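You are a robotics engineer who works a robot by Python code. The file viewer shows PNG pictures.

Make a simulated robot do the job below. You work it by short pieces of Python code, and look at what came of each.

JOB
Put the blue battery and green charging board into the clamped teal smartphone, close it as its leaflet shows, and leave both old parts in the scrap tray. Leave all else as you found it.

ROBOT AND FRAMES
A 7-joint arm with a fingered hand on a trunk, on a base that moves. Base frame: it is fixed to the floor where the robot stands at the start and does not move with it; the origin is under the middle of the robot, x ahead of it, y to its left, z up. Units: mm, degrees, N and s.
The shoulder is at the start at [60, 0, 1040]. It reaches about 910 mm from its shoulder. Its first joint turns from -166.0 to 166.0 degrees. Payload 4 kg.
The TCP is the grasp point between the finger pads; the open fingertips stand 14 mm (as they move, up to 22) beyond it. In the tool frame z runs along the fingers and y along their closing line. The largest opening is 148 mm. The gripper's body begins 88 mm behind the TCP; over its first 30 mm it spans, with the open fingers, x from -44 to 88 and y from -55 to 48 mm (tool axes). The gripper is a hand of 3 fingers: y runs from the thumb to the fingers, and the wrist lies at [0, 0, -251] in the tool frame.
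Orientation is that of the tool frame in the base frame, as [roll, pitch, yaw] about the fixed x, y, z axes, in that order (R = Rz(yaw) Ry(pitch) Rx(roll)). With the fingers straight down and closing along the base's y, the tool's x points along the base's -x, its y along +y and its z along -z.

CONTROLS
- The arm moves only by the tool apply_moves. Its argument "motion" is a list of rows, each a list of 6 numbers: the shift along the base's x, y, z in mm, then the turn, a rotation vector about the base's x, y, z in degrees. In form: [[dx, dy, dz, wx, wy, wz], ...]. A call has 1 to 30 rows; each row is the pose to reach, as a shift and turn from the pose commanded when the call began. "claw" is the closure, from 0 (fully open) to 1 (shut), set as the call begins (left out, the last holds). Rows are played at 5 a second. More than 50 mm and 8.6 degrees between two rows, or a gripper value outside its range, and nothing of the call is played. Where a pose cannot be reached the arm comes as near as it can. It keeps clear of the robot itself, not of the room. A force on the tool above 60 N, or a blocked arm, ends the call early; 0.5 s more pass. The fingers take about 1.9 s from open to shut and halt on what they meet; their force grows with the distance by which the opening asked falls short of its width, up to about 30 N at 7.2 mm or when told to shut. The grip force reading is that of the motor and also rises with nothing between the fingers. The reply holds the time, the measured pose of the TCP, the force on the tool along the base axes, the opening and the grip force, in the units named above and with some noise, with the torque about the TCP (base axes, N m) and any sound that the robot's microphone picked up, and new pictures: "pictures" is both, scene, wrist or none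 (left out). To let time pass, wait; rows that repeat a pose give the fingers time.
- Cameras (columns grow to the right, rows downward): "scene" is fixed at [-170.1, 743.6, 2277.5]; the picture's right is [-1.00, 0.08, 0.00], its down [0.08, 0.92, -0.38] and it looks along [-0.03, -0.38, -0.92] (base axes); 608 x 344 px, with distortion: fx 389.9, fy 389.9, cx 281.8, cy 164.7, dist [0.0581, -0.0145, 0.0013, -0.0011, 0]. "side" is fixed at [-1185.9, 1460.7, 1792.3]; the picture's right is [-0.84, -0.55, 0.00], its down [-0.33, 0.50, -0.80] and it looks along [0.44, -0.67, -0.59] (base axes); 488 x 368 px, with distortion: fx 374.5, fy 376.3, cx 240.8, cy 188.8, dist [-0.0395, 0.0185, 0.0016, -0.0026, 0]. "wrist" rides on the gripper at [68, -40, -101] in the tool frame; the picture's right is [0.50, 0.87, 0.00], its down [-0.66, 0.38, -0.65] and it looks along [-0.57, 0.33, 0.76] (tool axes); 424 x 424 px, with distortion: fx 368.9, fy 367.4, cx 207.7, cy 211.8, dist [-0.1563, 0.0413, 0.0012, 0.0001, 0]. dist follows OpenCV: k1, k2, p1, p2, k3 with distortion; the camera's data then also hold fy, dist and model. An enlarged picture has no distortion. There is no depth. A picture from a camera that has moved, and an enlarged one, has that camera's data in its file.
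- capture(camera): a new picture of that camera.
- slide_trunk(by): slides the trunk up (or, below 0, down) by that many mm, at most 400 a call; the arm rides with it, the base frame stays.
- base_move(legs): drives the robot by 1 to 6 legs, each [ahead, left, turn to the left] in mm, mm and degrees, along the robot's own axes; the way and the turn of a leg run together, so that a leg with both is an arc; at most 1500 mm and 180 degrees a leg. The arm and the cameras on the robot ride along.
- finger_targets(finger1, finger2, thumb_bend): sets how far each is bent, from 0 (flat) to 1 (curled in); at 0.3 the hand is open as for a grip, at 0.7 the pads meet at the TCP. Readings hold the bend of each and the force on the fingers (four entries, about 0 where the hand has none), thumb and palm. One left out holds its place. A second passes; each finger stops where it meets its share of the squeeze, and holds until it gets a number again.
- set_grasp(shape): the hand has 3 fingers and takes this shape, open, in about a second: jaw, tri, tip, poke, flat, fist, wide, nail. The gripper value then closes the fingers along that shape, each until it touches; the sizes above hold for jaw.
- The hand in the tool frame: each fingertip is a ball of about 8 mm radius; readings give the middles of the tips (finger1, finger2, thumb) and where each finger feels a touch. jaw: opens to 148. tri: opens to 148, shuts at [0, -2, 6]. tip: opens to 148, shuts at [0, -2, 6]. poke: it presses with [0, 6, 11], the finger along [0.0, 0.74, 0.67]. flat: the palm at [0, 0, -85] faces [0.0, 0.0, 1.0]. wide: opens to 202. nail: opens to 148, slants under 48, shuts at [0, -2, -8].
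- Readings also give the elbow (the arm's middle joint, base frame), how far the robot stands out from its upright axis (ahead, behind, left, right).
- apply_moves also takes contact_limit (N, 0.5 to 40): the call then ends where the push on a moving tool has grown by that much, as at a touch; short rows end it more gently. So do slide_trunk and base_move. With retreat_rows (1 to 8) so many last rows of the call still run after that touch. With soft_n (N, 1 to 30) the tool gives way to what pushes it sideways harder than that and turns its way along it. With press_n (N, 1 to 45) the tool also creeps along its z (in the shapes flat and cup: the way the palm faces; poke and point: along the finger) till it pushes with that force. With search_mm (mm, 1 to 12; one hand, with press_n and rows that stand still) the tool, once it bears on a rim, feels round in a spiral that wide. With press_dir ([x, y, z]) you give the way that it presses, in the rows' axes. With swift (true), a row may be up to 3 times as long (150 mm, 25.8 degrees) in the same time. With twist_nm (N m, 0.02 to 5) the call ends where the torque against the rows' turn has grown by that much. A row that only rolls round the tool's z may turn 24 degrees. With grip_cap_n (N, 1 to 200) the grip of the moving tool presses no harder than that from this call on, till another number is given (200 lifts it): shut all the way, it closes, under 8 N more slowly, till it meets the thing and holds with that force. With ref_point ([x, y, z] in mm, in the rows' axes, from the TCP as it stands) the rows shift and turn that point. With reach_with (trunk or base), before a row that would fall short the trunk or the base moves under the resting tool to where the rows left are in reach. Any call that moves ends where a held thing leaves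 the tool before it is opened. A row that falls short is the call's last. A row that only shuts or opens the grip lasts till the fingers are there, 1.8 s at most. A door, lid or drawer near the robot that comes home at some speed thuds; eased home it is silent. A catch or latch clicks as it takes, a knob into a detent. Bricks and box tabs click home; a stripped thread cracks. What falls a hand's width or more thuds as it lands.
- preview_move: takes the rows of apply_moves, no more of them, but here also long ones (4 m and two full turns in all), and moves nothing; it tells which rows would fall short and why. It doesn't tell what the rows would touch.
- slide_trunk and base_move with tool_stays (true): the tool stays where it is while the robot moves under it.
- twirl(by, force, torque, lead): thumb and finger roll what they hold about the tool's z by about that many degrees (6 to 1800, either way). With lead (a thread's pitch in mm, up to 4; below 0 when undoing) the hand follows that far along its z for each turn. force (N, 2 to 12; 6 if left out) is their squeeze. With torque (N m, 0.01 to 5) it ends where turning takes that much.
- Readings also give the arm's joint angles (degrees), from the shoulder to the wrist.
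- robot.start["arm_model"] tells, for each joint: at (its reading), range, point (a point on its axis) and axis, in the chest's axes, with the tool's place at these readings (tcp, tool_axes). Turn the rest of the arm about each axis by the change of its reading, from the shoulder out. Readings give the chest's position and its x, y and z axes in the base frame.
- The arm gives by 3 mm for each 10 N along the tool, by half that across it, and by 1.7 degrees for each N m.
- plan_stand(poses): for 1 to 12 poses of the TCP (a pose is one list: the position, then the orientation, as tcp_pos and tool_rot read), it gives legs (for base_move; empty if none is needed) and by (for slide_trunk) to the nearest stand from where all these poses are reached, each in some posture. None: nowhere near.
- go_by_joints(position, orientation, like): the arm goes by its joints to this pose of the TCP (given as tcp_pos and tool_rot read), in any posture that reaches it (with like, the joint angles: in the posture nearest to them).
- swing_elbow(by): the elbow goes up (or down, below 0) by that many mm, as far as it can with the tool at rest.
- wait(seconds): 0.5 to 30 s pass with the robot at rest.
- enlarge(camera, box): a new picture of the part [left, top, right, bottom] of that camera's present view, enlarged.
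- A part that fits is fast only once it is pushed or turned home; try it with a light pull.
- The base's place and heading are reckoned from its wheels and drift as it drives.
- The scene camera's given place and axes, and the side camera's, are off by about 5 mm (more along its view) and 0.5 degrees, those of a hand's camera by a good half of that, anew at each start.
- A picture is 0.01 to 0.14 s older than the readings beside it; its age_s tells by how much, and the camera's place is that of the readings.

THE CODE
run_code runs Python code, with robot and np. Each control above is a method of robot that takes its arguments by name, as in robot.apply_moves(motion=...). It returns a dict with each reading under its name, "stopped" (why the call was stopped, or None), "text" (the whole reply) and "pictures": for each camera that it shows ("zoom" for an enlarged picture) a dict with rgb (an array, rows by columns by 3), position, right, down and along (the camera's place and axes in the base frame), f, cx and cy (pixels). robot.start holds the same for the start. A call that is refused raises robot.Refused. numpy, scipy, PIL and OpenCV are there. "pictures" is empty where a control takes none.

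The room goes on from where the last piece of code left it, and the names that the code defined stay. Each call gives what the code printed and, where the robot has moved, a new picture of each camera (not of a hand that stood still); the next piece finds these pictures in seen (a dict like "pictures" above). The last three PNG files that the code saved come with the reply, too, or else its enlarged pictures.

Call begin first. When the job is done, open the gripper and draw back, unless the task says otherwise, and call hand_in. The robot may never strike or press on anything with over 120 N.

Request:
begin()

```text
The code runs in /workdir/runs/start0.
time_s: 0.0
tcp_pos: [209.6, -247.1, 996.7]
tool_rot: [180.0, 0.0, -179.9]
contact_force: [0.0, 0.0, 0.2]
wrist_torque: [-0.01, -0.02, -0.02]
finger_gap: 148.1
grip_force: 0.0
shape: jaw
bend: [0.3, 0.3, 0.3]
finger forces: [0.1, 0.0, 0.0, 0.1, 0.1, 0.0]
fingertips: [[70.6, 41.6, 5.7], [-71.7, 40.3, 6.9], [-0.5, -82.0, 5.5]]
joint angles: [-2.1, -14.1, -53.4, 128.0, -12.9, 61.2, -134.1]
elbow: [-1.4, -31.9, 1372.9]
trunk travel left (down, up): [-475.0, 115.0]
robot x, y, heading: [-1.5, 2.0, -0.0]
stands out: [293.0, 285.0, 303.0, 337.0]
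chest position: [-1.2, 0.4, 1038.7]
chest axes: [[1.0, 0.0, 0.0], [0.0, 1.0, 0.0], [0.0, 0.0, 1.0]]
at 0 s; pictures: scene, wrist, side
```

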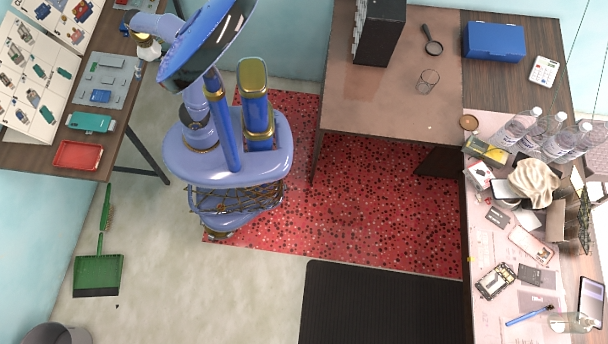

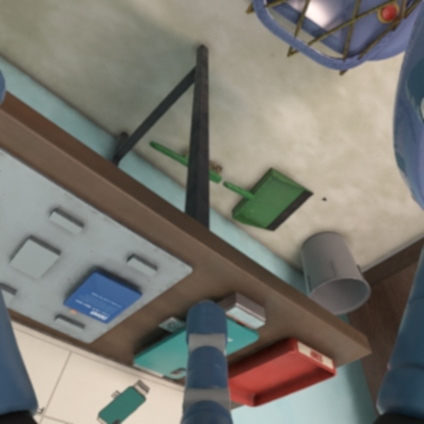

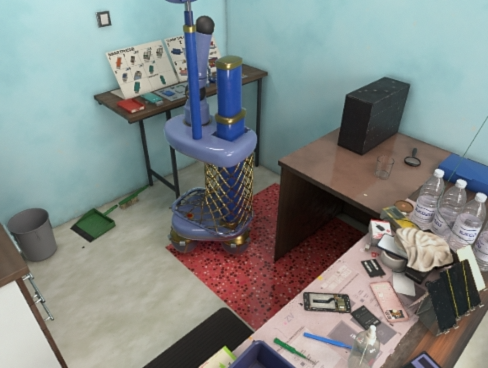

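```python
from PIL import Image
import json
print({k:v for k,v in robot.start.items() if k not in ('pictures',)})
def save(p,name,s=1):
    im=Image.fromarray(p['rgb'])
    if s!=1: im=im.resize((int(im.width*s),int(im.height*s)),Image.LANCZOS)
    im.save(name)
r=robot.enlarge(camera='scene',box=[0,0,180,180]); z=r['pictures']['zoom']; print(z['rgb'].shape, {k:v for k,v in z.items() if k!='rgb'}); save(z,'a.png')
r=robot.enlarge(camera='side',box=[90,20,230,125]); z=r['pictures']['zoom']; save(z,'b.png')
```

```text
{'stopped': None, 'text': 'time_s: 0.0\ntcp_pos: [209.6, -247.1, 996.7]\ntool_rot: [180.0, 0.0, -179.9]\ncontact_force: [0.0, 0.0, 0.2]\nwrist_torque: [-0.01, -0.02, -0.02]\nfinger_gap: 148.1\ngrip_force: 0.0\nshape: jaw\nbend: [0.3, 0.3, 0.3]\nfinger forces: [0.1, 0.0, 0.0, 0.1, 0.1, 0.0]\nfingertips: [[70.6, 41.6, 5.7], [-71.7, 40.3, 6.9], [-0.5, -82.0, 5.5]]\njoint angles: [-2.1, -14.1, -53.4, 128.0, -12.9, 61.2, -134.1]\nelbow: [-1.4, -31.9, 1372.9]\ntrunk travel left (down, up): [-475.0, 115.0]\nrobot x, y, heading: [-1.5, 2.0, -0.0]\nstands out: [293.0, 285.0, 303.0, 337.0]\nchest position: [-1.2, 0.4, 1038.7]\nchest axes: [[1.0, 0.0, 0.0], [0.0, 1.0, 0.0], [0.0, 0.0, 1.0]]', 'time_s': 0.0, 'tcp_pos': [209.6, -247.1, 996.7], 'tool_rot': [180.0, 0.0, -179.9], 'contact_force': [0.0, 0.0, 0.2], 'wrist_torque': [-0.01, -0.02, -0.02], 'finger_gap': 148.1, 'grip_force': 0.0, 'shape': 'jaw', 'bend': [0.3, 0.3, 0.3], 'finger forces': [0.1, 0.0, 0.0, 0.1, 0.1, 0.0], 'fingertips': [[70.6, 41.6, 5.7], [-71.7, 40.3, 6.9], [-0.5, -82.0, 5.5]], 'joint angles': [-2.1, -14.1, -53.4, 128.0, -12.9, 61.2, -134.1], 'elbow': [-1.4, -31.9, 1372.9], 'trunk travel left (down, up)': [-475.0, 115.0], 'robot x, y, heading': [-1.5, 2.0, -0.0], 'stands out': [293.0, 285.0, 303.0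, 337.0], 'chest position': [-1.2, 0.4, 1038.7], 'chest axes': [[1.0, 0.0, 0.0], [0.0, 1.0, 0.0], [0.0, 0.0, 1.0]], 'arm_model': {'at': [-2.12, -14.14, -53.38, 127.96, -12.93, 61.2, -134.1], 'range': [[-164.0, 164.0], [-84.0, 118.0], [-147.0, 147.0], [2.0, 147.0], [-164.0, 164.0], [-115.0, 115.0], [-172.0, 172.0]], 'point': [[60.0, 0.0, -161.7], [60.0, 0.0, 0.2], [35.4, -0.9, 98.1], [0.1, -31.6, 331.9], [71.9, -112.5, 313.3], [210.2, -246.6, 207.3], [210.2, -246.6, 137.3]], 'axis': [[0.0, 0.0, -1.0], [-0.037, 0.9993, 0.0], [-0.244, -0.0091, 0.9697], [0.7557, 0.6249, 0.196], [0.6293, -0.6099, -0.4817], [0.6959, 0.7181, -0.0001], [-0.0001, 0.0, -1.0]], 'slides': [False, False, False, False, False, False, False], 'tcp': [210.2, -246.6, -43.4], 'tool_axes': [[-1.0, 0.0, 0.0001], [0.0, 1.0, 0.0], [-0.0001, 0.0, -1.0]]}}
(346, 608, 3) {'position': array([-170.1,  743.6, 2277.5]), 'right': array([-0.9965,  0.0832,  0.    ]), 'down': array([ 0.077 ,  0.9214, -0.3809]), 'along': array([-0.0317, -0.3796, -0.9246]), 'f': 757.2, 'cx': 621.4, 'cy': 316.1, 'age_s': 0.092}
at 0 s; pictures: a.png, b.png
```

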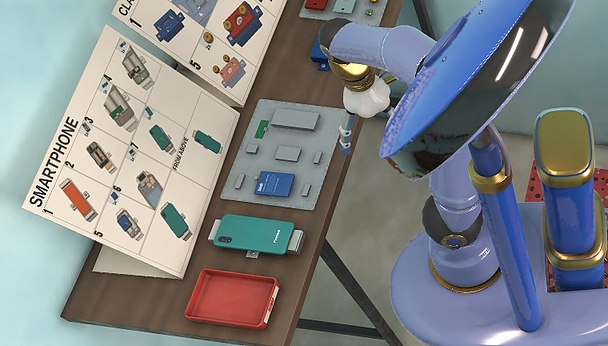

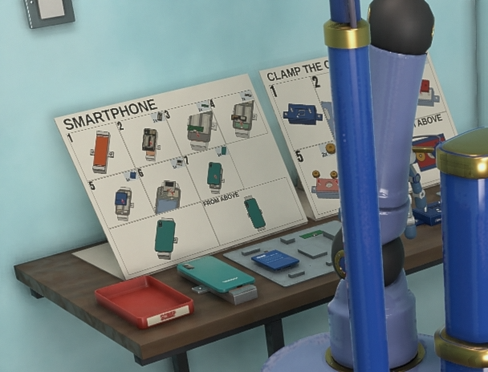

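```python
def zoom(cam,box,name,s=1):
    r=robot.enlarge(camera=cam,box=box); z=r['pictures']['zoom']; save(z,name,s); return z
z=zoom('side',[105,40,180,97],'a.png',2)
z=zoom('scene',[0,45,100,102],'b.png',2)
z=zoom('scene',[45,45,155,175],'c.png',2)
```

```text
at 0 s; pictures: a.png, b.png, c.png
```

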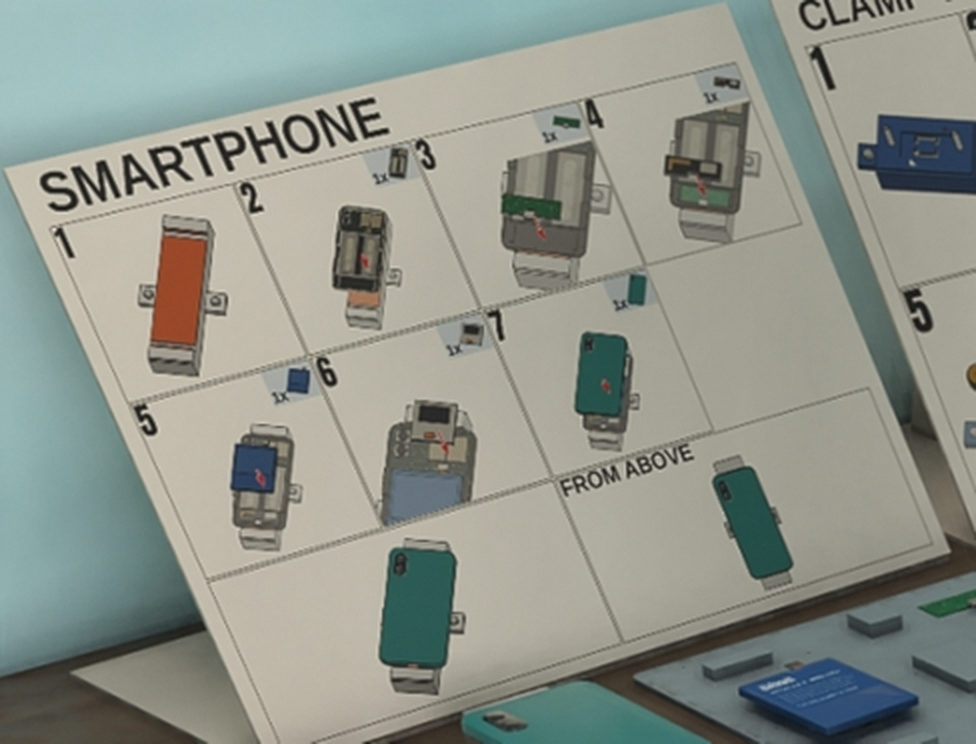

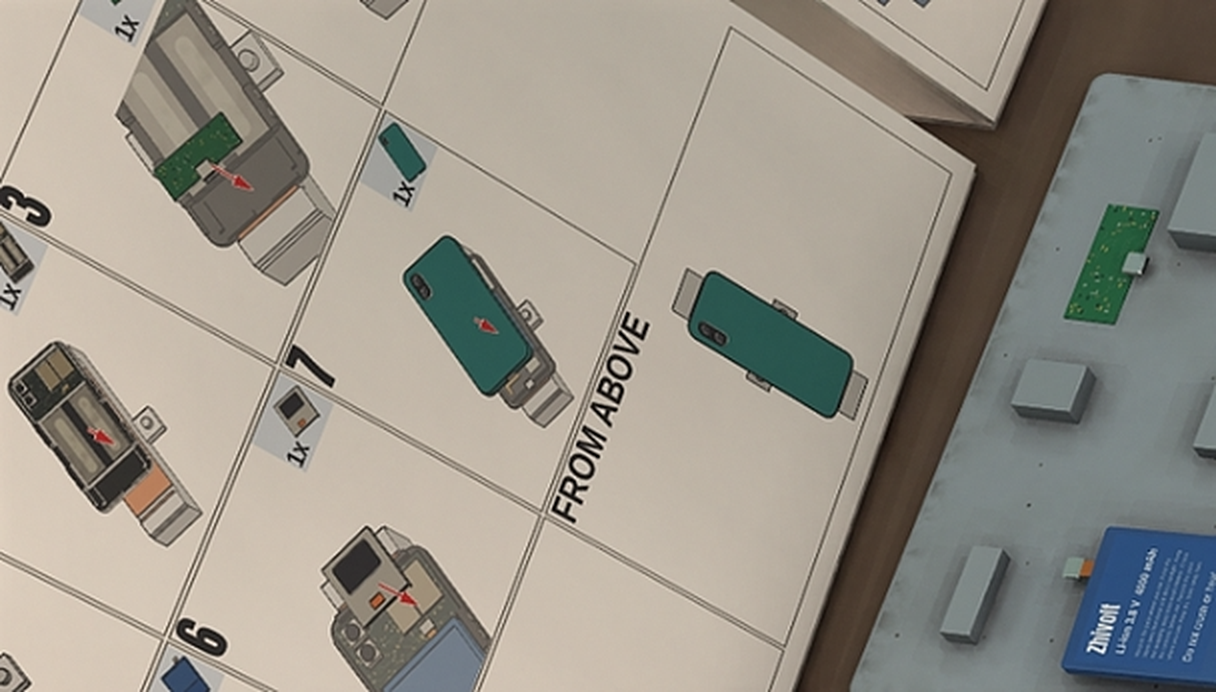

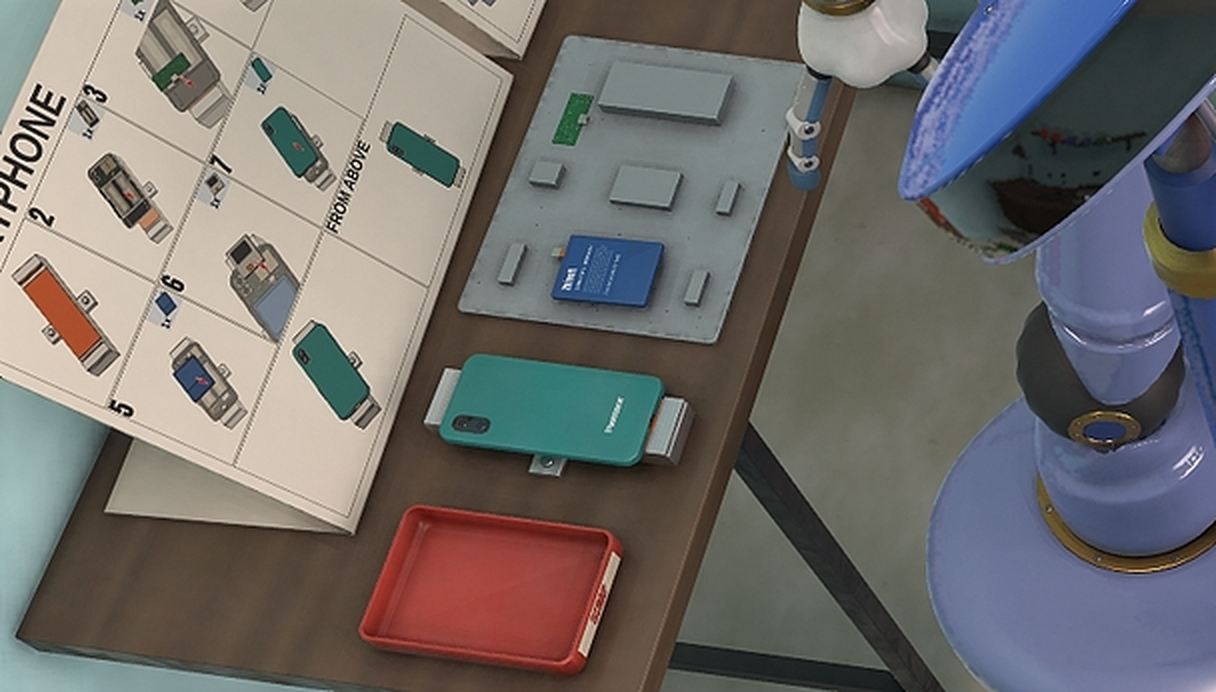

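```python
z=zoom('scene',[5,30,65,64],'a.png',2)
z=zoom('scene',[0,70,70,110],'b.png',2)
z=zoom('scene',[55,100,125,140],'c.png',2)
```

```text
at 0 s; pictures: a.png, b.png, c.png
```

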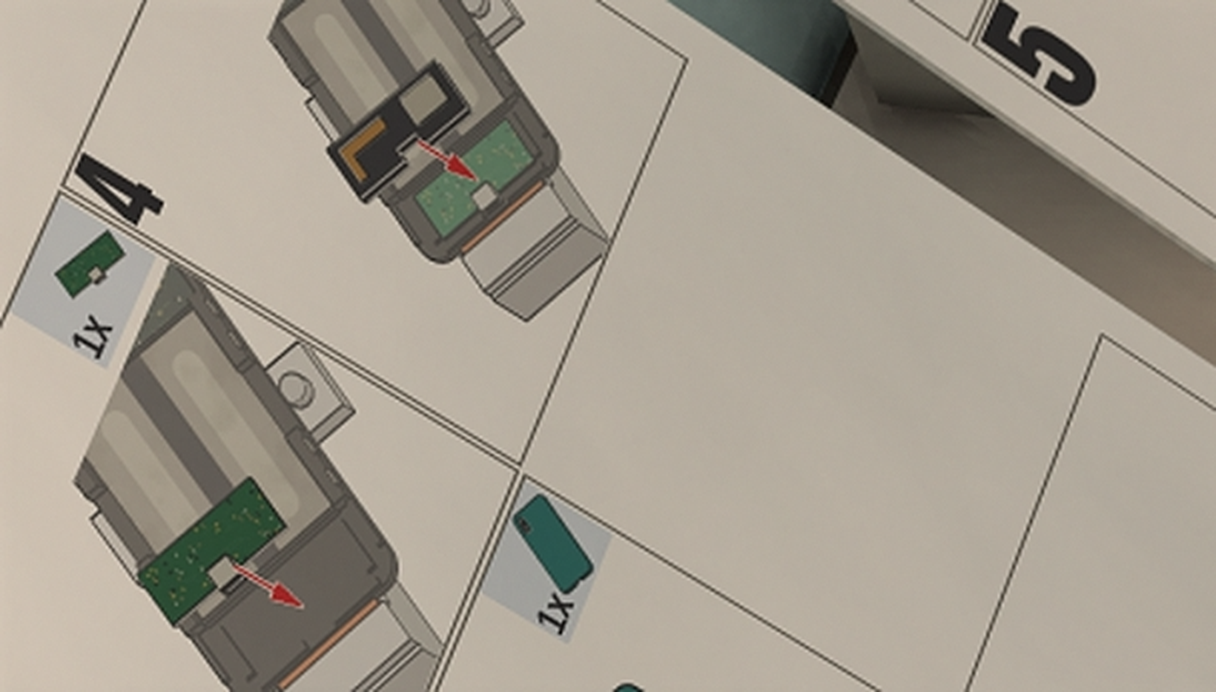

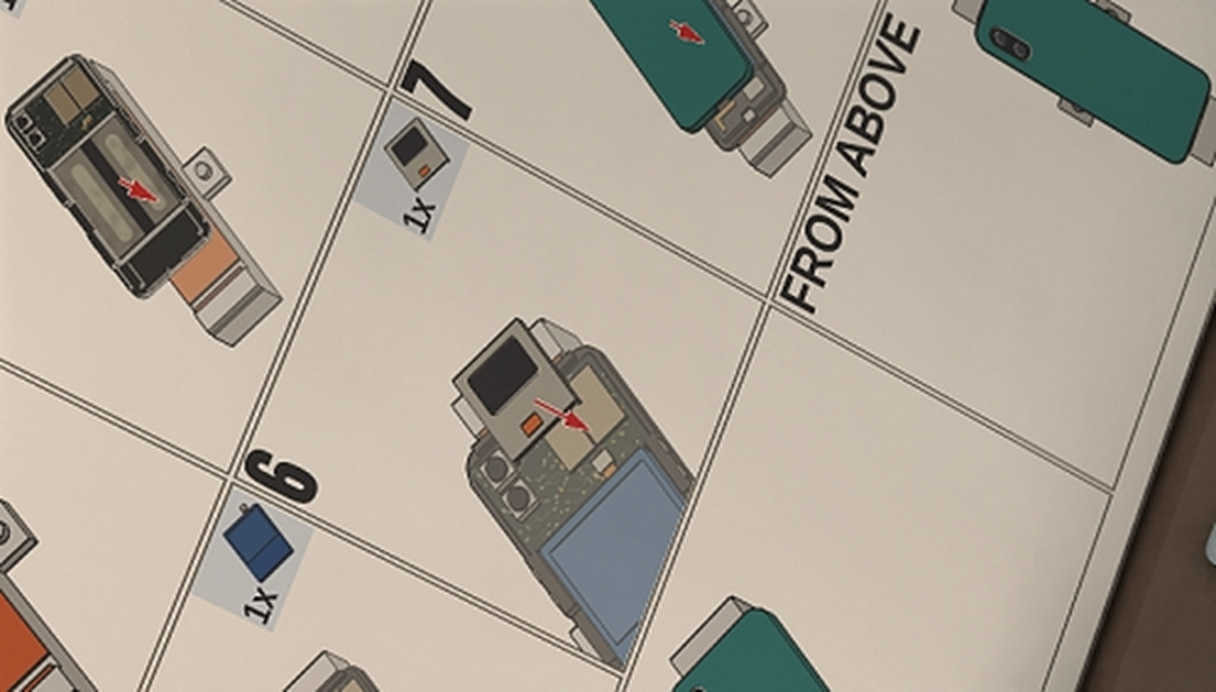

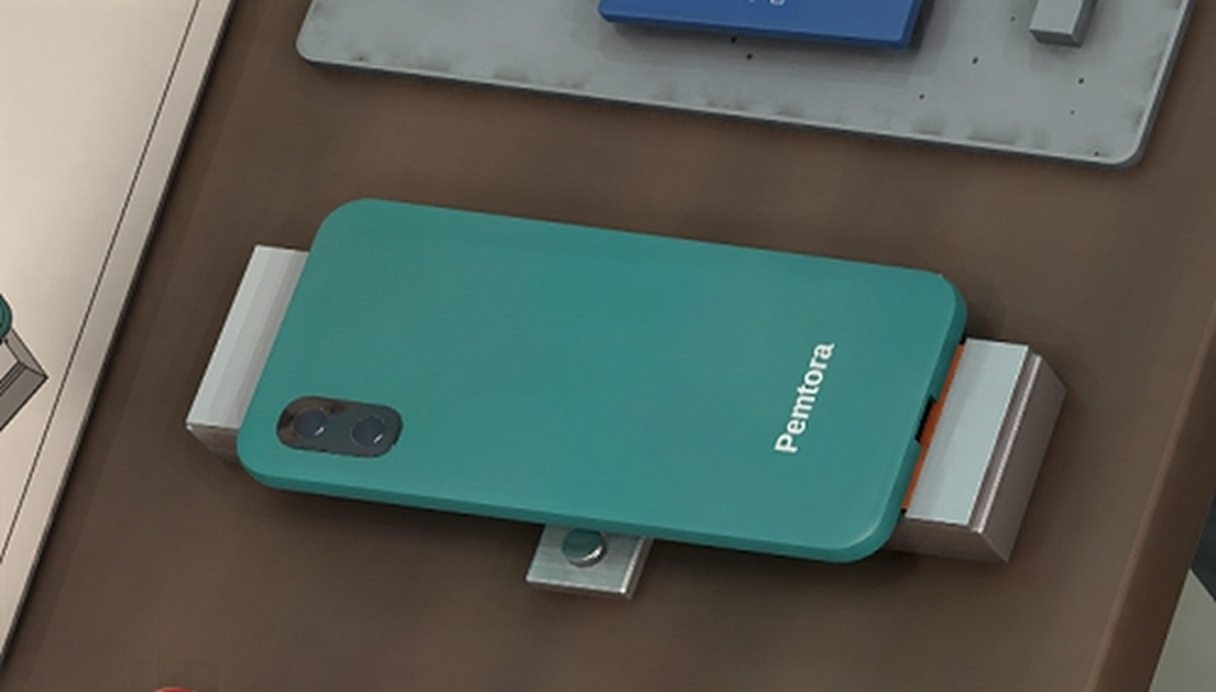

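```python
import cv2
from scipy.spatial.transform import Rotation as Rot
np.set_printoptions(precision=2,suppress=True,linewidth=160)
def ray(p,u,v):
    if 'dist' in p and p['dist'] is not None:
        K=np.array([[p['f'],0,p['cx']],[0,p.get('fy',p['f']),p['cy']],[0,0,1]])
        xy=cv2.undistortPoints(np.array([[[u,v]]],float),K,np.array(p['dist'],float))[0,0]
    else:
        xy=((u-p['cx'])/p['f'],(v-p['cy'])/p['f'])
    d=np.array(p['right'])*xy[0]+np.array(p['down'])*xy[1]+np.array(p['along'])
    return np.array(p['position'],float),d/np.linalg.norm(d)
def atz(p,u,v,z,s=1):
    if s!=1: u=(u+.5)/s-.5; v=(v+.5)/s-.5
    o,d=ray(p,u,v); return o+d*(z-o[2])/d[2]
def tri(obs):
    A=np.zeros((3,3));b=np.zeros(3);rs=[]
    for ob in obs:
        p,u,v=ob[:3]; s=ob[3] if len(ob)>3 else 1
        o,d=ray(p,(u+.5)/s-.5,(v+.5)/s-.5); M=np.eye(3)-np.outer(d,d);A+=M;b+=M@o;rs.append((o,M))
    x=np.linalg.solve(A,b); return x,[round(float(np.linalg.norm(M@(x-o))),2) for o,M in rs]
def proj(p,X):
    X=np.atleast_2d(np.array(X,float))-p['position']
    c=np.stack([X@p['right'],X@p['down'],X@p['along']],1)
    x=c[:,0]/c[:,2];y=c[:,1]/c[:,2]
    if 'dist' in p and p['dist'] is not None:
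        k1,k2,p1,p2,k3=p['dist'];r2=x*x+y*y;f=1+k1*r2+k2*r2*r2+k3*r2**3
        x,y=x*f+2*p1*x*y+p2*(r2+2*x*x),y*f+p1*(r2+2*y*y)+2*p2*x*y
    return np.stack([p['f']*x+p['cx'],p.get('fy',p['f'])*y+p['cy']],1)
zc=z
zs=zoom('side',[112,80,192,120],'a.png',2)
zt=zoom('scene',[45,45,155,175],'b.png',2)
print({k:v for k,v in robot.start['pictures']['wrist'].items() if k!='rgb'})
print(robot.start.keys())
```

```text
{'position': array([ 141.6, -285.3, 1097. ]), 'right': array([-0.5 ,  0.87,  0.  ]), 'down': array([0.65, 0.38, 0.65]), 'along': array([ 0.57,  0.33, -0.76]), 'f': 368.9, 'cx': 207.7, 'cy': 211.8, 'fy': 367.4, 'dist': array([-0.16,  0.04,  0.  ,  0.  ,  0.  ]), 'model': 'radial', 'age_s': 0.1}
dict_keys(['stopped', 'text', 'time_s', 'tcp_pos', 'tool_rot', 'contact_force', 'wrist_torque', 'finger_gap', 'grip_force', 'shape', 'bend', 'finger forces', 'fingertips', 'joint angles', 'elbow', 'trunk travel left (down, up)', 'robot x, y, heading', 'stands out', 'chest position', 'chest axes', 'pictures', 'arm_model'])
at 0 s; pictures: a.png, b.png
```

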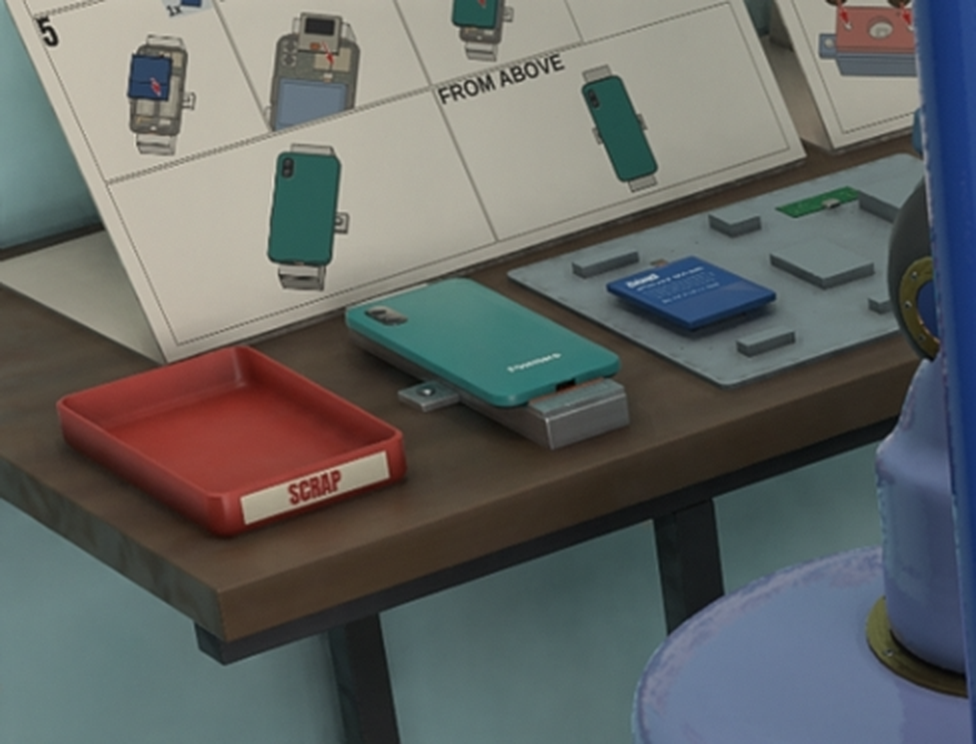

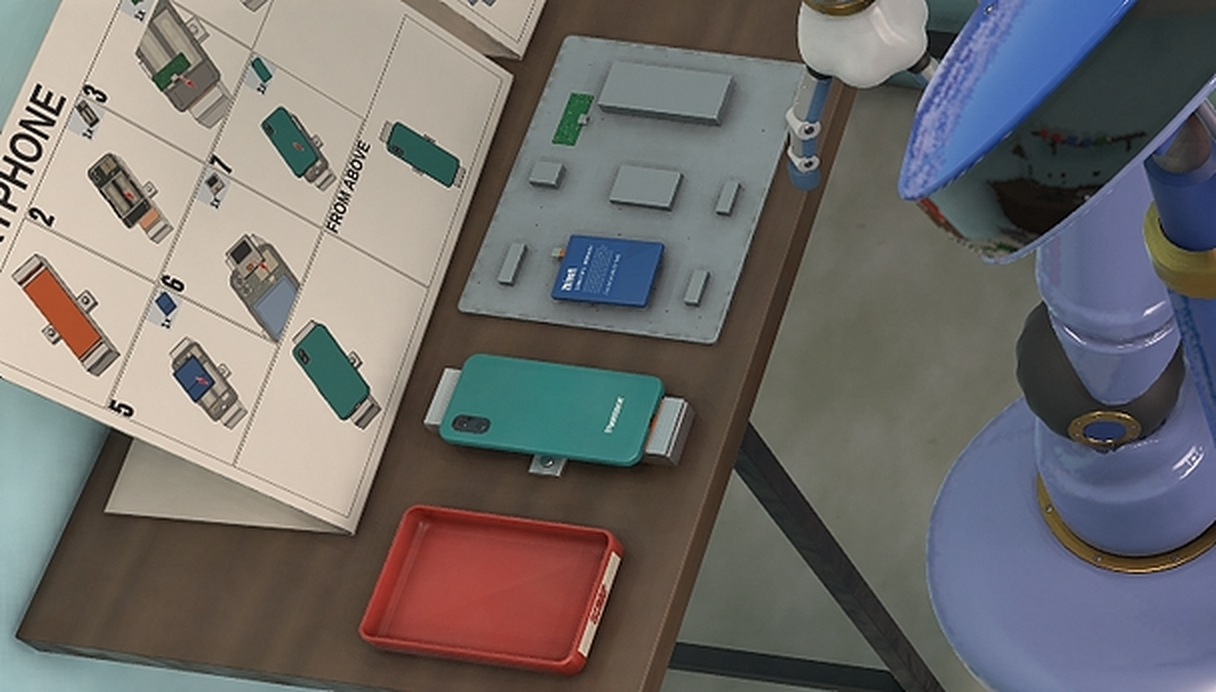

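```python
print('mat corner near',tri([(zs,724,387,2),(zt,717,343,2)]))
print('mat corner far',tri([(zs,507,275,2),(zt,459,310,2)]))
print('phone cam',tri([(zs,385,316,2),(zt,471,424,2)]))
print('Pemtora',tri([(zs,534,362,2),(zt,615,415,2)]))
print('battery',tri([(zs,690,328,2),(zt,648,303,2)]))
print('board',tri([(zs,831,203,2),(zt,584,120,2)]))
print('tray',tri([(zs,222,500,2),(zt,577,660,2)]))
print('leaflet corner',tri([(zs,164,362,2),(zt,354,533,2)]),tri([(zs,805,156,2),(zt,513,72,2)]))
print(robot.start['pictures']['wrist']['dist'].tolist(), robot.start['pictures']['wrist']['right'].tolist())
```

```text
mat corner near (array([ 429.18, -171.42,  823.11]), [10.54, 10.54])
mat corner far (array([ 637.45, -222.14,  821.55]), [12.72, 12.72])
phone cam (array([601.63, -99.92, 848.41]), [11.8, 11.8])
Pemtora (array([492.03, -98.31, 848.47]), [11.36, 11.36])
battery (array([ 483.93, -207.74,  830.91]), [9.93, 9.93])
board (array([ 554.8, -399.8,  822.2]), [12.68, 12.68])
tray (array([502.35, 106.58, 848.3 ]), [9.93, 9.93])
leaflet corner (array([689.56, -22.3 , 830.36]), [11.51, 11.51]) (array([ 621.83, -455.77,  819.01]), [11.4, 11.4])
[-0.1563, 0.0413, 0.0012, 0.0001, 0.0] [-0.5003, 0.8658, 0.0]
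at 0 s; pictures: none, as the robot has not moved
```

```python
S={'r':robot.start}
def Rm(rpy): return Rot.from_euler('xyz',rpy,degrees=True)
cmd={'p':np.array(robot.start['tcp_pos'],float),'R':Rm([180,0,180])}
def show(r,full=False):
    S['r']=r
    keys=['time_s','tcp_pos','tool_rot','contact_force','wrist_torque','finger_gap','grip_force','bend','finger forces','fingertips']
    if full: print(r['text'])
    else:
        print(' | '.join(f"{k}={r[k]}" for k in keys if k in r))
        known=set(robot.start.keys())
        ex={k:v for k,v in r.items() if k not in known}
        if ex: print('  extra:',ex)
        if r['stopped']: print('  STOPPED:',r['stopped'])
    return r
def rows_to(p,R,step=40,astep=7):
    dp=np.array(p,float)-cmd['p']; rv=(R*cmd['R'].inv()).as_rotvec(degrees=True)
    n=int(max(1,np.ceil(np.linalg.norm(dp)/step),np.ceil(np.linalg.norm(rv)/astep)))
    return [list(dp*(i/n))+list(rv*(i/n)) for i in range(1,n+1)]
def resync():
    r=S['r']; cmd['p']=np.array(r['tcp_pos'],float); cmd['R']=Rm(r['tool_rot'])
def go(p,R=None,step=40,astep=7,hold=0,quiet=False,**kw):
    R=cmd['R'] if R is None else R
    while True:
        rows=rows_to(p,R,step,astep)
        last=len(rows)+hold<=30
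        rows=rows+[rows[-1]]*hold if last else rows[:min(30,len(rows)-1)]
        r=robot.apply_moves(motion=[[float(x) for x in q] for q in rows],**kw); S['r']=r
        if r['stopped']:
            show(r); resync(); return r
        cmd['p']=cmd['p']+np.array(rows[-1][:3]); cmd['R']=Rot.from_rotvec(rows[-1][3:],degrees=True)*cmd['R']
        if last: break
    if not quiet: show(r)
    return r
def down(yaw): return Rot.from_euler('z',yaw,degrees=True)*Rm([180,0,180])
print(robot.preview_move(motion=[[float(x) for x in rows_to([500,-130,1000],down(-13))[-1]]])['text'])
r=go([500,-130,1000],down(-13)); print(r['text'])
```

```text
every row is in reach
fingertips at the last pose, as now bent (base frame): [[441.0, -74.0, 994.0], [579.0, -105.0, 994.0], [482.0, -209.0, 994.0]]
time_s=2.1 | tcp_pos=[501.6, -127.7, 998.5] | tool_rot=[-180.0, -0.2, 167.3] | contact_force=[-1.0, -0.5, -0.1] | wrist_torque=[0.0, 0.01, -0.02] | finger_gap=148.1 | grip_force=0.0 | bend=[0.3, 0.3, 0.3] | finger forces=[0.0, 0.1, 0.1, 0.1, 0.1, 0.1] | fingertips=[[70.6, 41.6, 5.7], [-71.7, 40.3, 6.9], [-0.5, -82.0, 5.5]]
  extra: {"joints allow a turn about the tool's z of": [310.0, -70.0]}
time_s: 2.1
tcp_pos: [501.6, -127.7, 998.5]
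tool_rot: [-180.0, -0.2, 167.3]
contact_force: [-1.0, -0.5, -0.1]
wrist_torque: [0.0, 0.01, -0.02]
finger_gap: 148.1
grip_force: 0.0
shape: jaw
bend: [0.3, 0.3, 0.3]
finger forces: [0.0, 0.1, 0.1, 0.1, 0.1, 0.1]
fingertips: [[70.6, 41.6, 5.7], [-71.7, 40.3, 6.9], [-0.5, -82.0, 5.5]]
joint angles: [-13.2, 23.9, -38.6, 93.5, 15.7, 68.3, -106.1]
elbow: [224.0, 14.3, 1338.3]
joints allow a turn about the tool's z of: [310.0, -70.0]
trunk travel left (down, up): [-475.0, 115.0]
robot x, y, heading: [-1.5, 2.0, -0.0]
stands out: [591.0, 285.0, 303.0, 261.0]
chest position: [-1.5, 0.2, 1039.1]
chest axes: [[1.0, -0.0001, 0.0003], [0.0001, 1.0, 0.0002], [-0.0003, -0.0002, 1.0]]
at 2 s; pictures: scene, wrist, side
```

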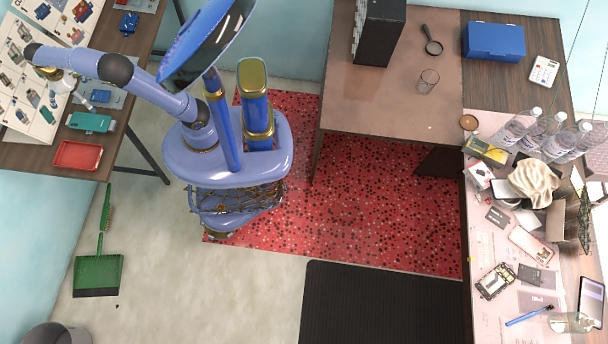

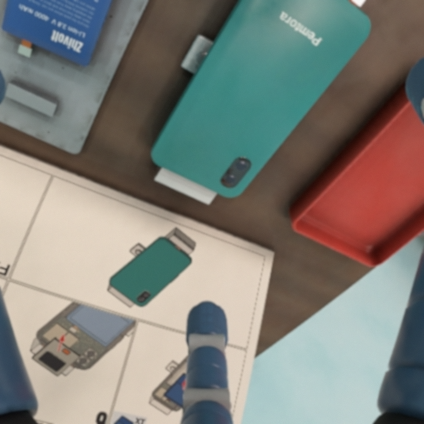

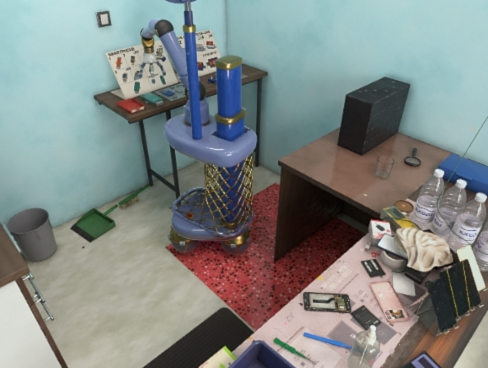

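```python
def wz(box=[0,0,424,424]):
    return robot.enlarge(camera='wrist',box=[int(b) for b in box])['pictures']['zoom']
def wz_at(X,half=60):
    p=robot.capture(camera='wrist')['pictures']['wrist']
    u,v=proj(p,X)[0]; u=np.clip(u,half,424-half); v=np.clip(v,half,424-half)
    return wz([u-half,v-half,u+half,v+half])
A1=wz([130,0,380,215]); save(A1,'a.png',2); print(A1['rgb'].shape,{k:v for k,v in A1.items() if k!='rgb'})
W1=robot.capture(camera='wrist')['pictures']['wrist']
L=wz([10,280,160,424]); Image.fromarray(L['rgb'][::-1,::-1]).resize((848,848)).save('b.png')
go([440,-190,1000],down(-13),hold=3)
A2=wz([200,20,424,280]); save(A2,'c.png',2)
W2=robot.capture(camera='wrist')['pictures']['wrist']
```

```text
(424, 424, 3) {'position': array([ 426.3, -150. , 1099.1]), 'right': array([-0.3 ,  0.96,  0.  ]), 'down': array([0.72, 0.22, 0.65]), 'along': array([ 0.62,  0.19, -0.76]), 'f': 576.4, 'cx': 129.2, 'cy': 381.3, 'age_s': 0.091}
time_s=3.4 | tcp_pos=[442.9, -188.5, 1000.5] | tool_rot=[-180.0, 0.0, 167.4] | contact_force=[0.9, -0.4, -0.4] | wrist_torque=[0.04, 0.0, 0.0] | finger_gap=148.1 | grip_force=0.1 | bend=[0.3, 0.3, 0.3] | finger forces=[0.0, 0.1, 0.0, 0.0, 0.0, 0.0] | fingertips=[[70.6, 41.6, 5.7], [-71.7, 40.3, 6.9], [-0.5, -82.0, 5.5]]
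  extra: {'mean force': [-0.16, -0.39, 0.08], "joints allow a turn about the tool's z of": [330.0, -60.0]}
at 3 s; pictures: scene, wrist, side, a.png, b.png, c.png
```

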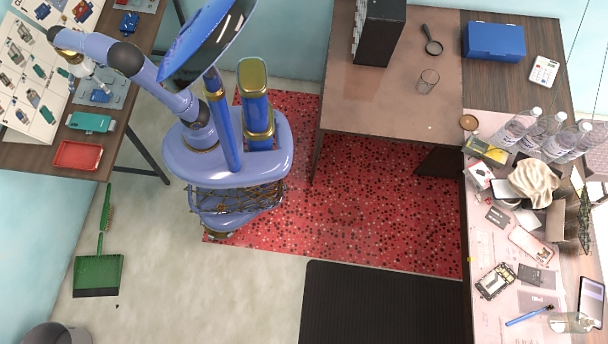

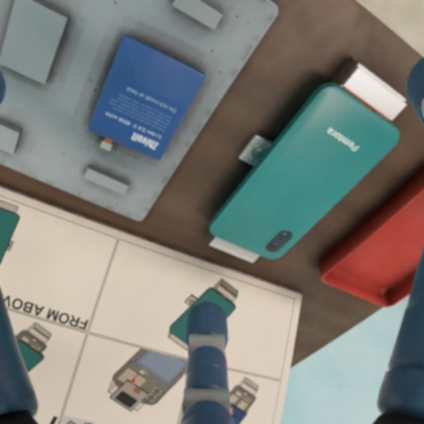

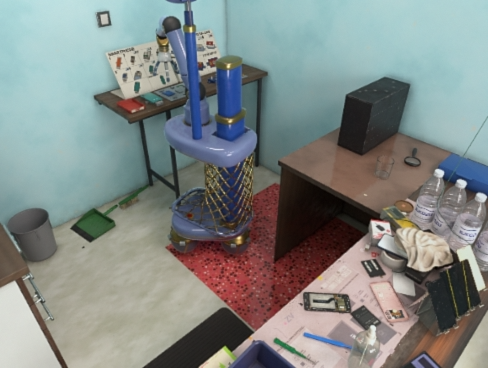

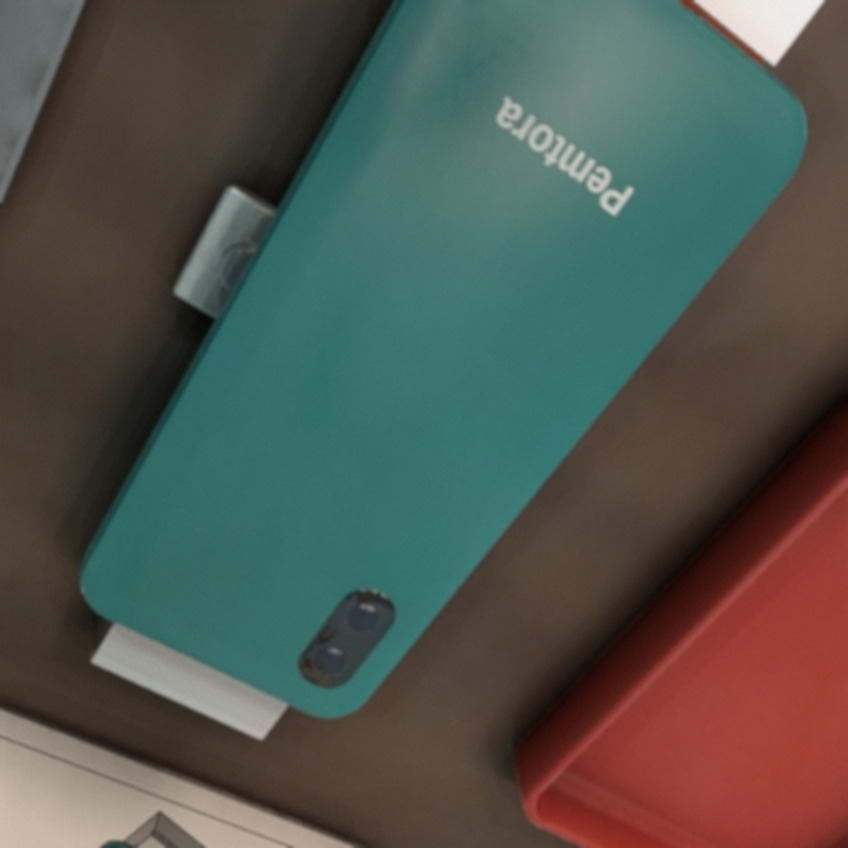

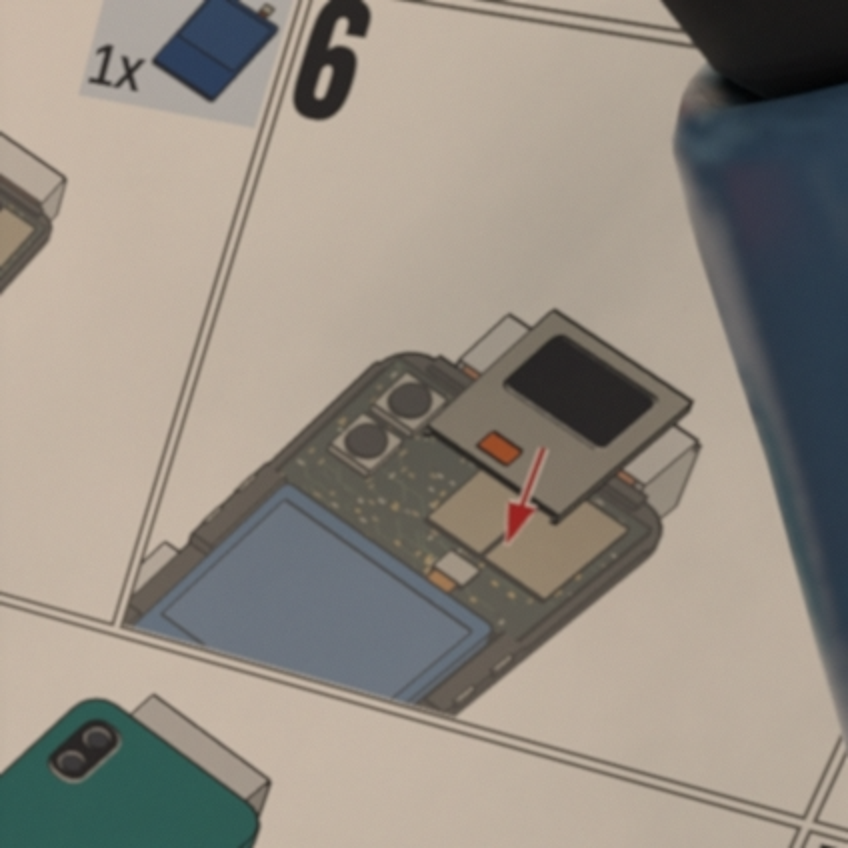

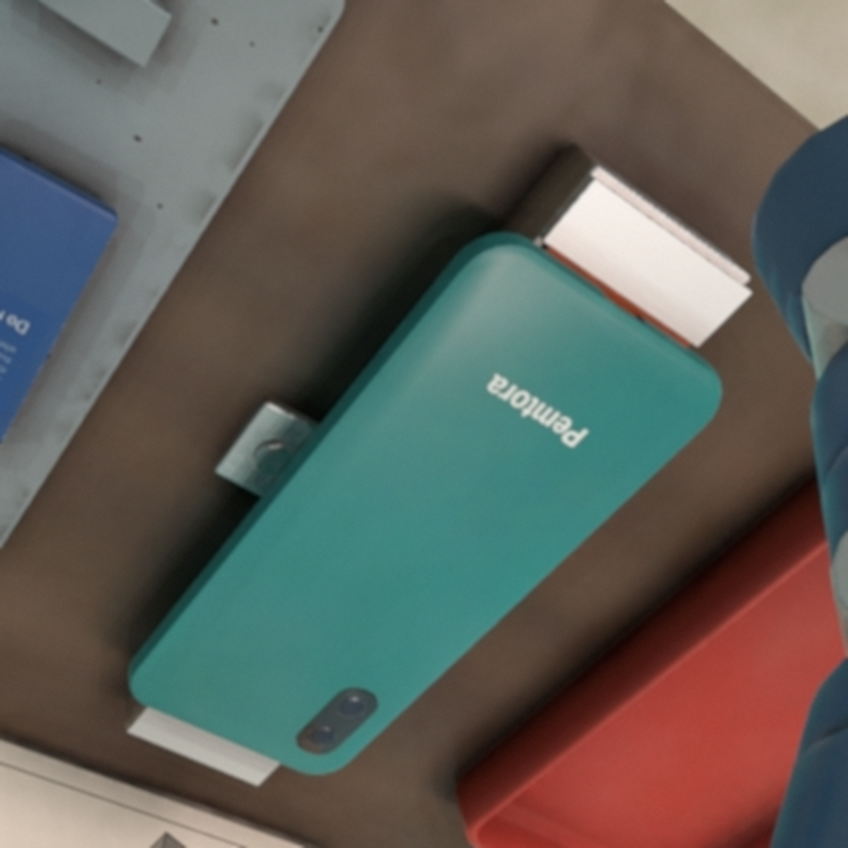

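```python
for n,a,b in [('lens1',(364,616),(351,706)),('lens2',(329,661),(322,738)),('P',(617,214),(577,448)),('tab1',(174,291),(216,471)),('tab2',(232,186),(268,402)),('jaw far R',(91,661),(127,733)),('jaw far L',(263,740),(258,785)),('jawnear',(775,66),(699,347))]:
    print(n,tri([(A1,*a,2),(A2,*b,2)]))
YAW=-13.0
def ortho(p,c,z,hx,hy,ppm=5,yaw=None,grid=10,name=None):
    # top view: up = +x' (away), left = +y'
    yaw=YAW if yaw is None else yaw
    ex=np.array([np.cos(np.radians(yaw)),np.sin(np.radians(yaw)),0]);ey=np.array([-ex[1],ex[0],0])
    H=int(2*hx*ppm);W=int(2*hy*ppm)
    a=hx-(np.arange(H)+.5)/ppm; b=hy-(np.arange(W)+.5)/ppm
    X=np.array([c[0],c[1],z])+a[:,None,None]*ex+b[None,:,None]*ey
    uv=proj(p,X.reshape(-1,3)).reshape(H,W,2).astype(np.float32)
    im=cv2.remap(p['rgb'],uv[...,0],uv[...,1],cv2.INTER_CUBIC)
    if grid:
        for t in np.arange(-(hx//grid)*grid,hx+.1,grid):
            v=int(round((hx-t)*ppm-.5)); cv2.line(im,(0,v),(8,v),(255,255,0),1); cv2.putText(im,str(int(t)),(10,v+4),0,0.38,(255,255,0),1,cv2.LINE_AA)
            for t2 in np.arange(-(hy//grid)*grid,hy+.1,grid):
                u=int(round((hy-t2)*ppm-.5)); cv2.circle(im,(u,v),1,(255,255,0),-1)
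        for t in np.arange(-(hy//grid)*grid,hy+.1,grid):
            u=int(round((hy-t)*ppm-.5)); cv2.line(im,(u,0),(u,8),(255,255,0),1); cv2.putText(im,str(int(t)),(u-10,20),0,0.38,(255,255,0),1,cv2.LINE_AA)
    if name: Image.fromarray(im).save(name)
    return im
```

```text
lens1 (array([562.6 , -82.03, 871.23]), [0.16, 0.16])
lens2 (array([575.35, -86.19, 873.84]), [0.04, 0.04])
P (array([465.14, -69.58, 874.83]), [0.07, 0.07])
tab1 (array([ 510.29, -142.5 ,  851.03]), [0.05, 0.05])
tab2 (array([ 487.59, -136.58,  849.72]), [0.05, 0.05])
jaw far R (array([ 596.95, -140.34,  867.34]), [0.04, 0.04])
jaw far L (array([611.27, -91.39, 863.68]), [0.17, 0.17])
jawnear (array([436.84, -52.21, 866.57]), [0.14, 0.14])
at 3 s; pictures: none, as the robot has not moved
```

```python
ortho(A2,[517,-95],874,100,60,4,name='a.png')
p0=robot.start['pictures']['wrist']
Rt=Rm(robot.start['tool_rot'])
CAMP=np.array([68,-40,-101.]); CAMA=np.array([-0.57,0.33,0.76]);CAMA/=np.linalg.norm(CAMA)
print(Rt.inv().apply(p0['position']-np.array(robot.start['tcp_pos'])),Rt.inv().apply(p0['along']).round(4).tolist(),Rt.inv().apply(p0['right']).round(4).tolist())
# pose with camera right above the phone (phone appears at the top of the image); tilt the tool by 20 deg
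def tilt(yaw,deg):
    R=down(yaw); ax=R.apply([0.5,0.866,0]); a=R.apply(CAMA)
    for s in (1,-1):
        R2=Rot.from_rotvec(ax*s*deg,degrees=True)*R
        if (R2.apply(CAMA)[2]<a[2])==(deg>0): return R2
R=tilt(-13,25); cam=np.array([505,-95,1080.]); p=cam-R.apply(CAMP); print(p,R.as_euler('xyz',degrees=True))
print(robot.preview_move(motion=[[float(x) for x in rows_to(p,R)[-1]]])['text'])
print(p+R.apply([0,0,-251]))
```

```text
[  68.07  -38.08 -100.3 ] [-0.5673, 0.3266, 0.756] [0.4988, 0.8667, 0.0]
[532.37 -85.96 955.12] [-166.88  -21.47  164.5 ]
every row is in reach
fingertips at the last pose, as now bent (base frame): [[474.0, -29.0, 967.0], [602.0, -64.0, 915.0], [516.0, -165.0, 967.0]]
[ 633.81  -54.95 1182.61]
at 3 s; pictures: scene, wrist, side, a.png
```

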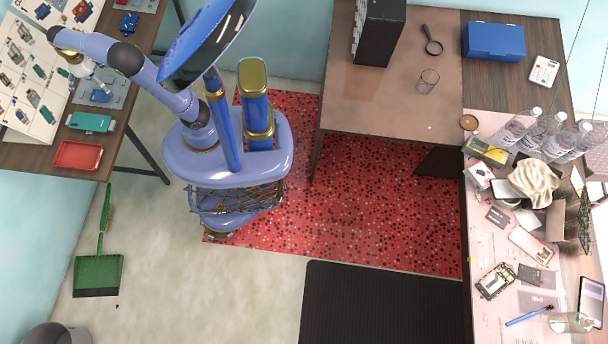

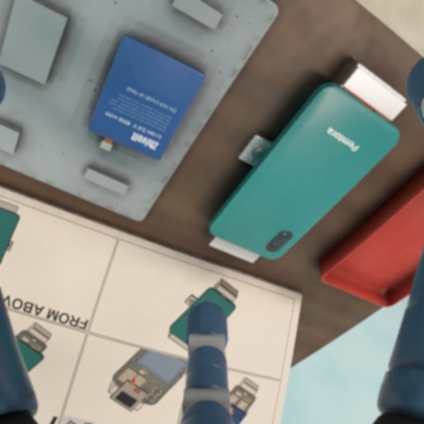

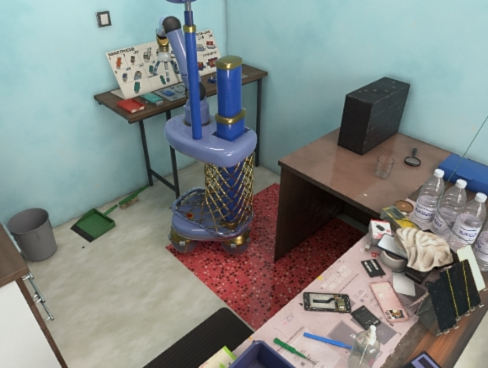

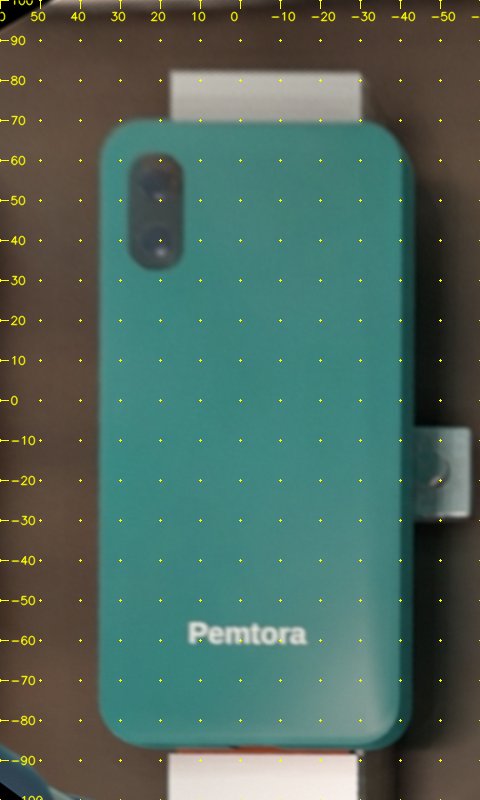

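```python
P=[];C=[];T=[]
for i in range(8):
    r=robot.capture(camera='wrist'); w=r['pictures']['wrist']; C.append(np.r_[w['position'],w['along']*57.3])
    if 'tcp_pos' in r: P.append(r['tcp_pos'])
print(r['text'])
print(np.array(C)); print(np.array(P))
for i in range(6):
    r=robot.wait(seconds=0.5); T.append(r['tcp_pos']+r['tool_rot'])
print(np.array(T), cmd['p'])
ex=np.array([np.cos(np.radians(YAW)),np.sin(np.radians(YAW)),0]);ey=np.array([-ex[1],ex[0],0]);ez=np.array([0,0,1.])
R=tilt(-13,25); cam=np.array([450,-260,1100.]); p=cam-R.apply(CAMP)
go(p,R,hold=3)
M1=wz(); ortho(M1,[465,-300],850,120,150,3.5,name='a.png')
```

```text
taken
[[ 366.4  -213.   1100.1    35.79   11.16  -43.34]
 [ 366.4  -213.   1100.1    35.79   11.16  -43.34]
 [ 366.4  -213.   1100.1    35.79   11.16  -43.34]
 [ 366.4  -213.   1100.1    35.79   11.16  -43.34]
 [ 366.4  -213.   1100.1    35.79   11.16  -43.34]
 [ 366.4  -213.   1100.1    35.79   11.16  -43.34]
 [ 366.4  -213.   1100.1    35.79   11.16  -43.34]
 [ 366.4  -213.   1100.1    35.79   11.16  -43.34]]
[]
[[ 443.1 -188.3 1000.5 -180.     0.   167.4]
 [ 443.1 -188.3 1000.5 -180.     0.   167.4]
 [ 443.1 -188.3 1000.5 -180.     0.   167.4]
 [ 443.1 -188.3 1000.5 -180.     0.   167.4]
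 [ 443.1 -188.3 1000.5 -180.     0.   167.4]
 [ 443.1 -188.3 1000.5 -180.     0.   167.4]] [ 440. -190. 1000.]
time_s=7.9 | tcp_pos=[477.4, -251.0, 974.6] | tool_rot=[-167.0, -21.5, 164.4] | contact_force=[0.2, -0.6, 0.0] | wrist_torque=[-0.05, -0.01, -0.02] | finger_gap=148.1 | grip_force=0.1 | bend=[0.3, 0.3, 0.3] | finger forces=[0.0, 0.0, 0.0, 0.0, 0.0, 0.0] | fingertips=[[70.6, 41.6, 5.7], [-71.7, 40.3, 6.9], [-0.5, -82.0, 5.5]]
  extra: {'mean force': [0.46, -0.07, 0.15], "joints allow a turn about the tool's z of": [320.0, -70.0]}
at 8 s; pictures: scene, wrist, side, a.png
```

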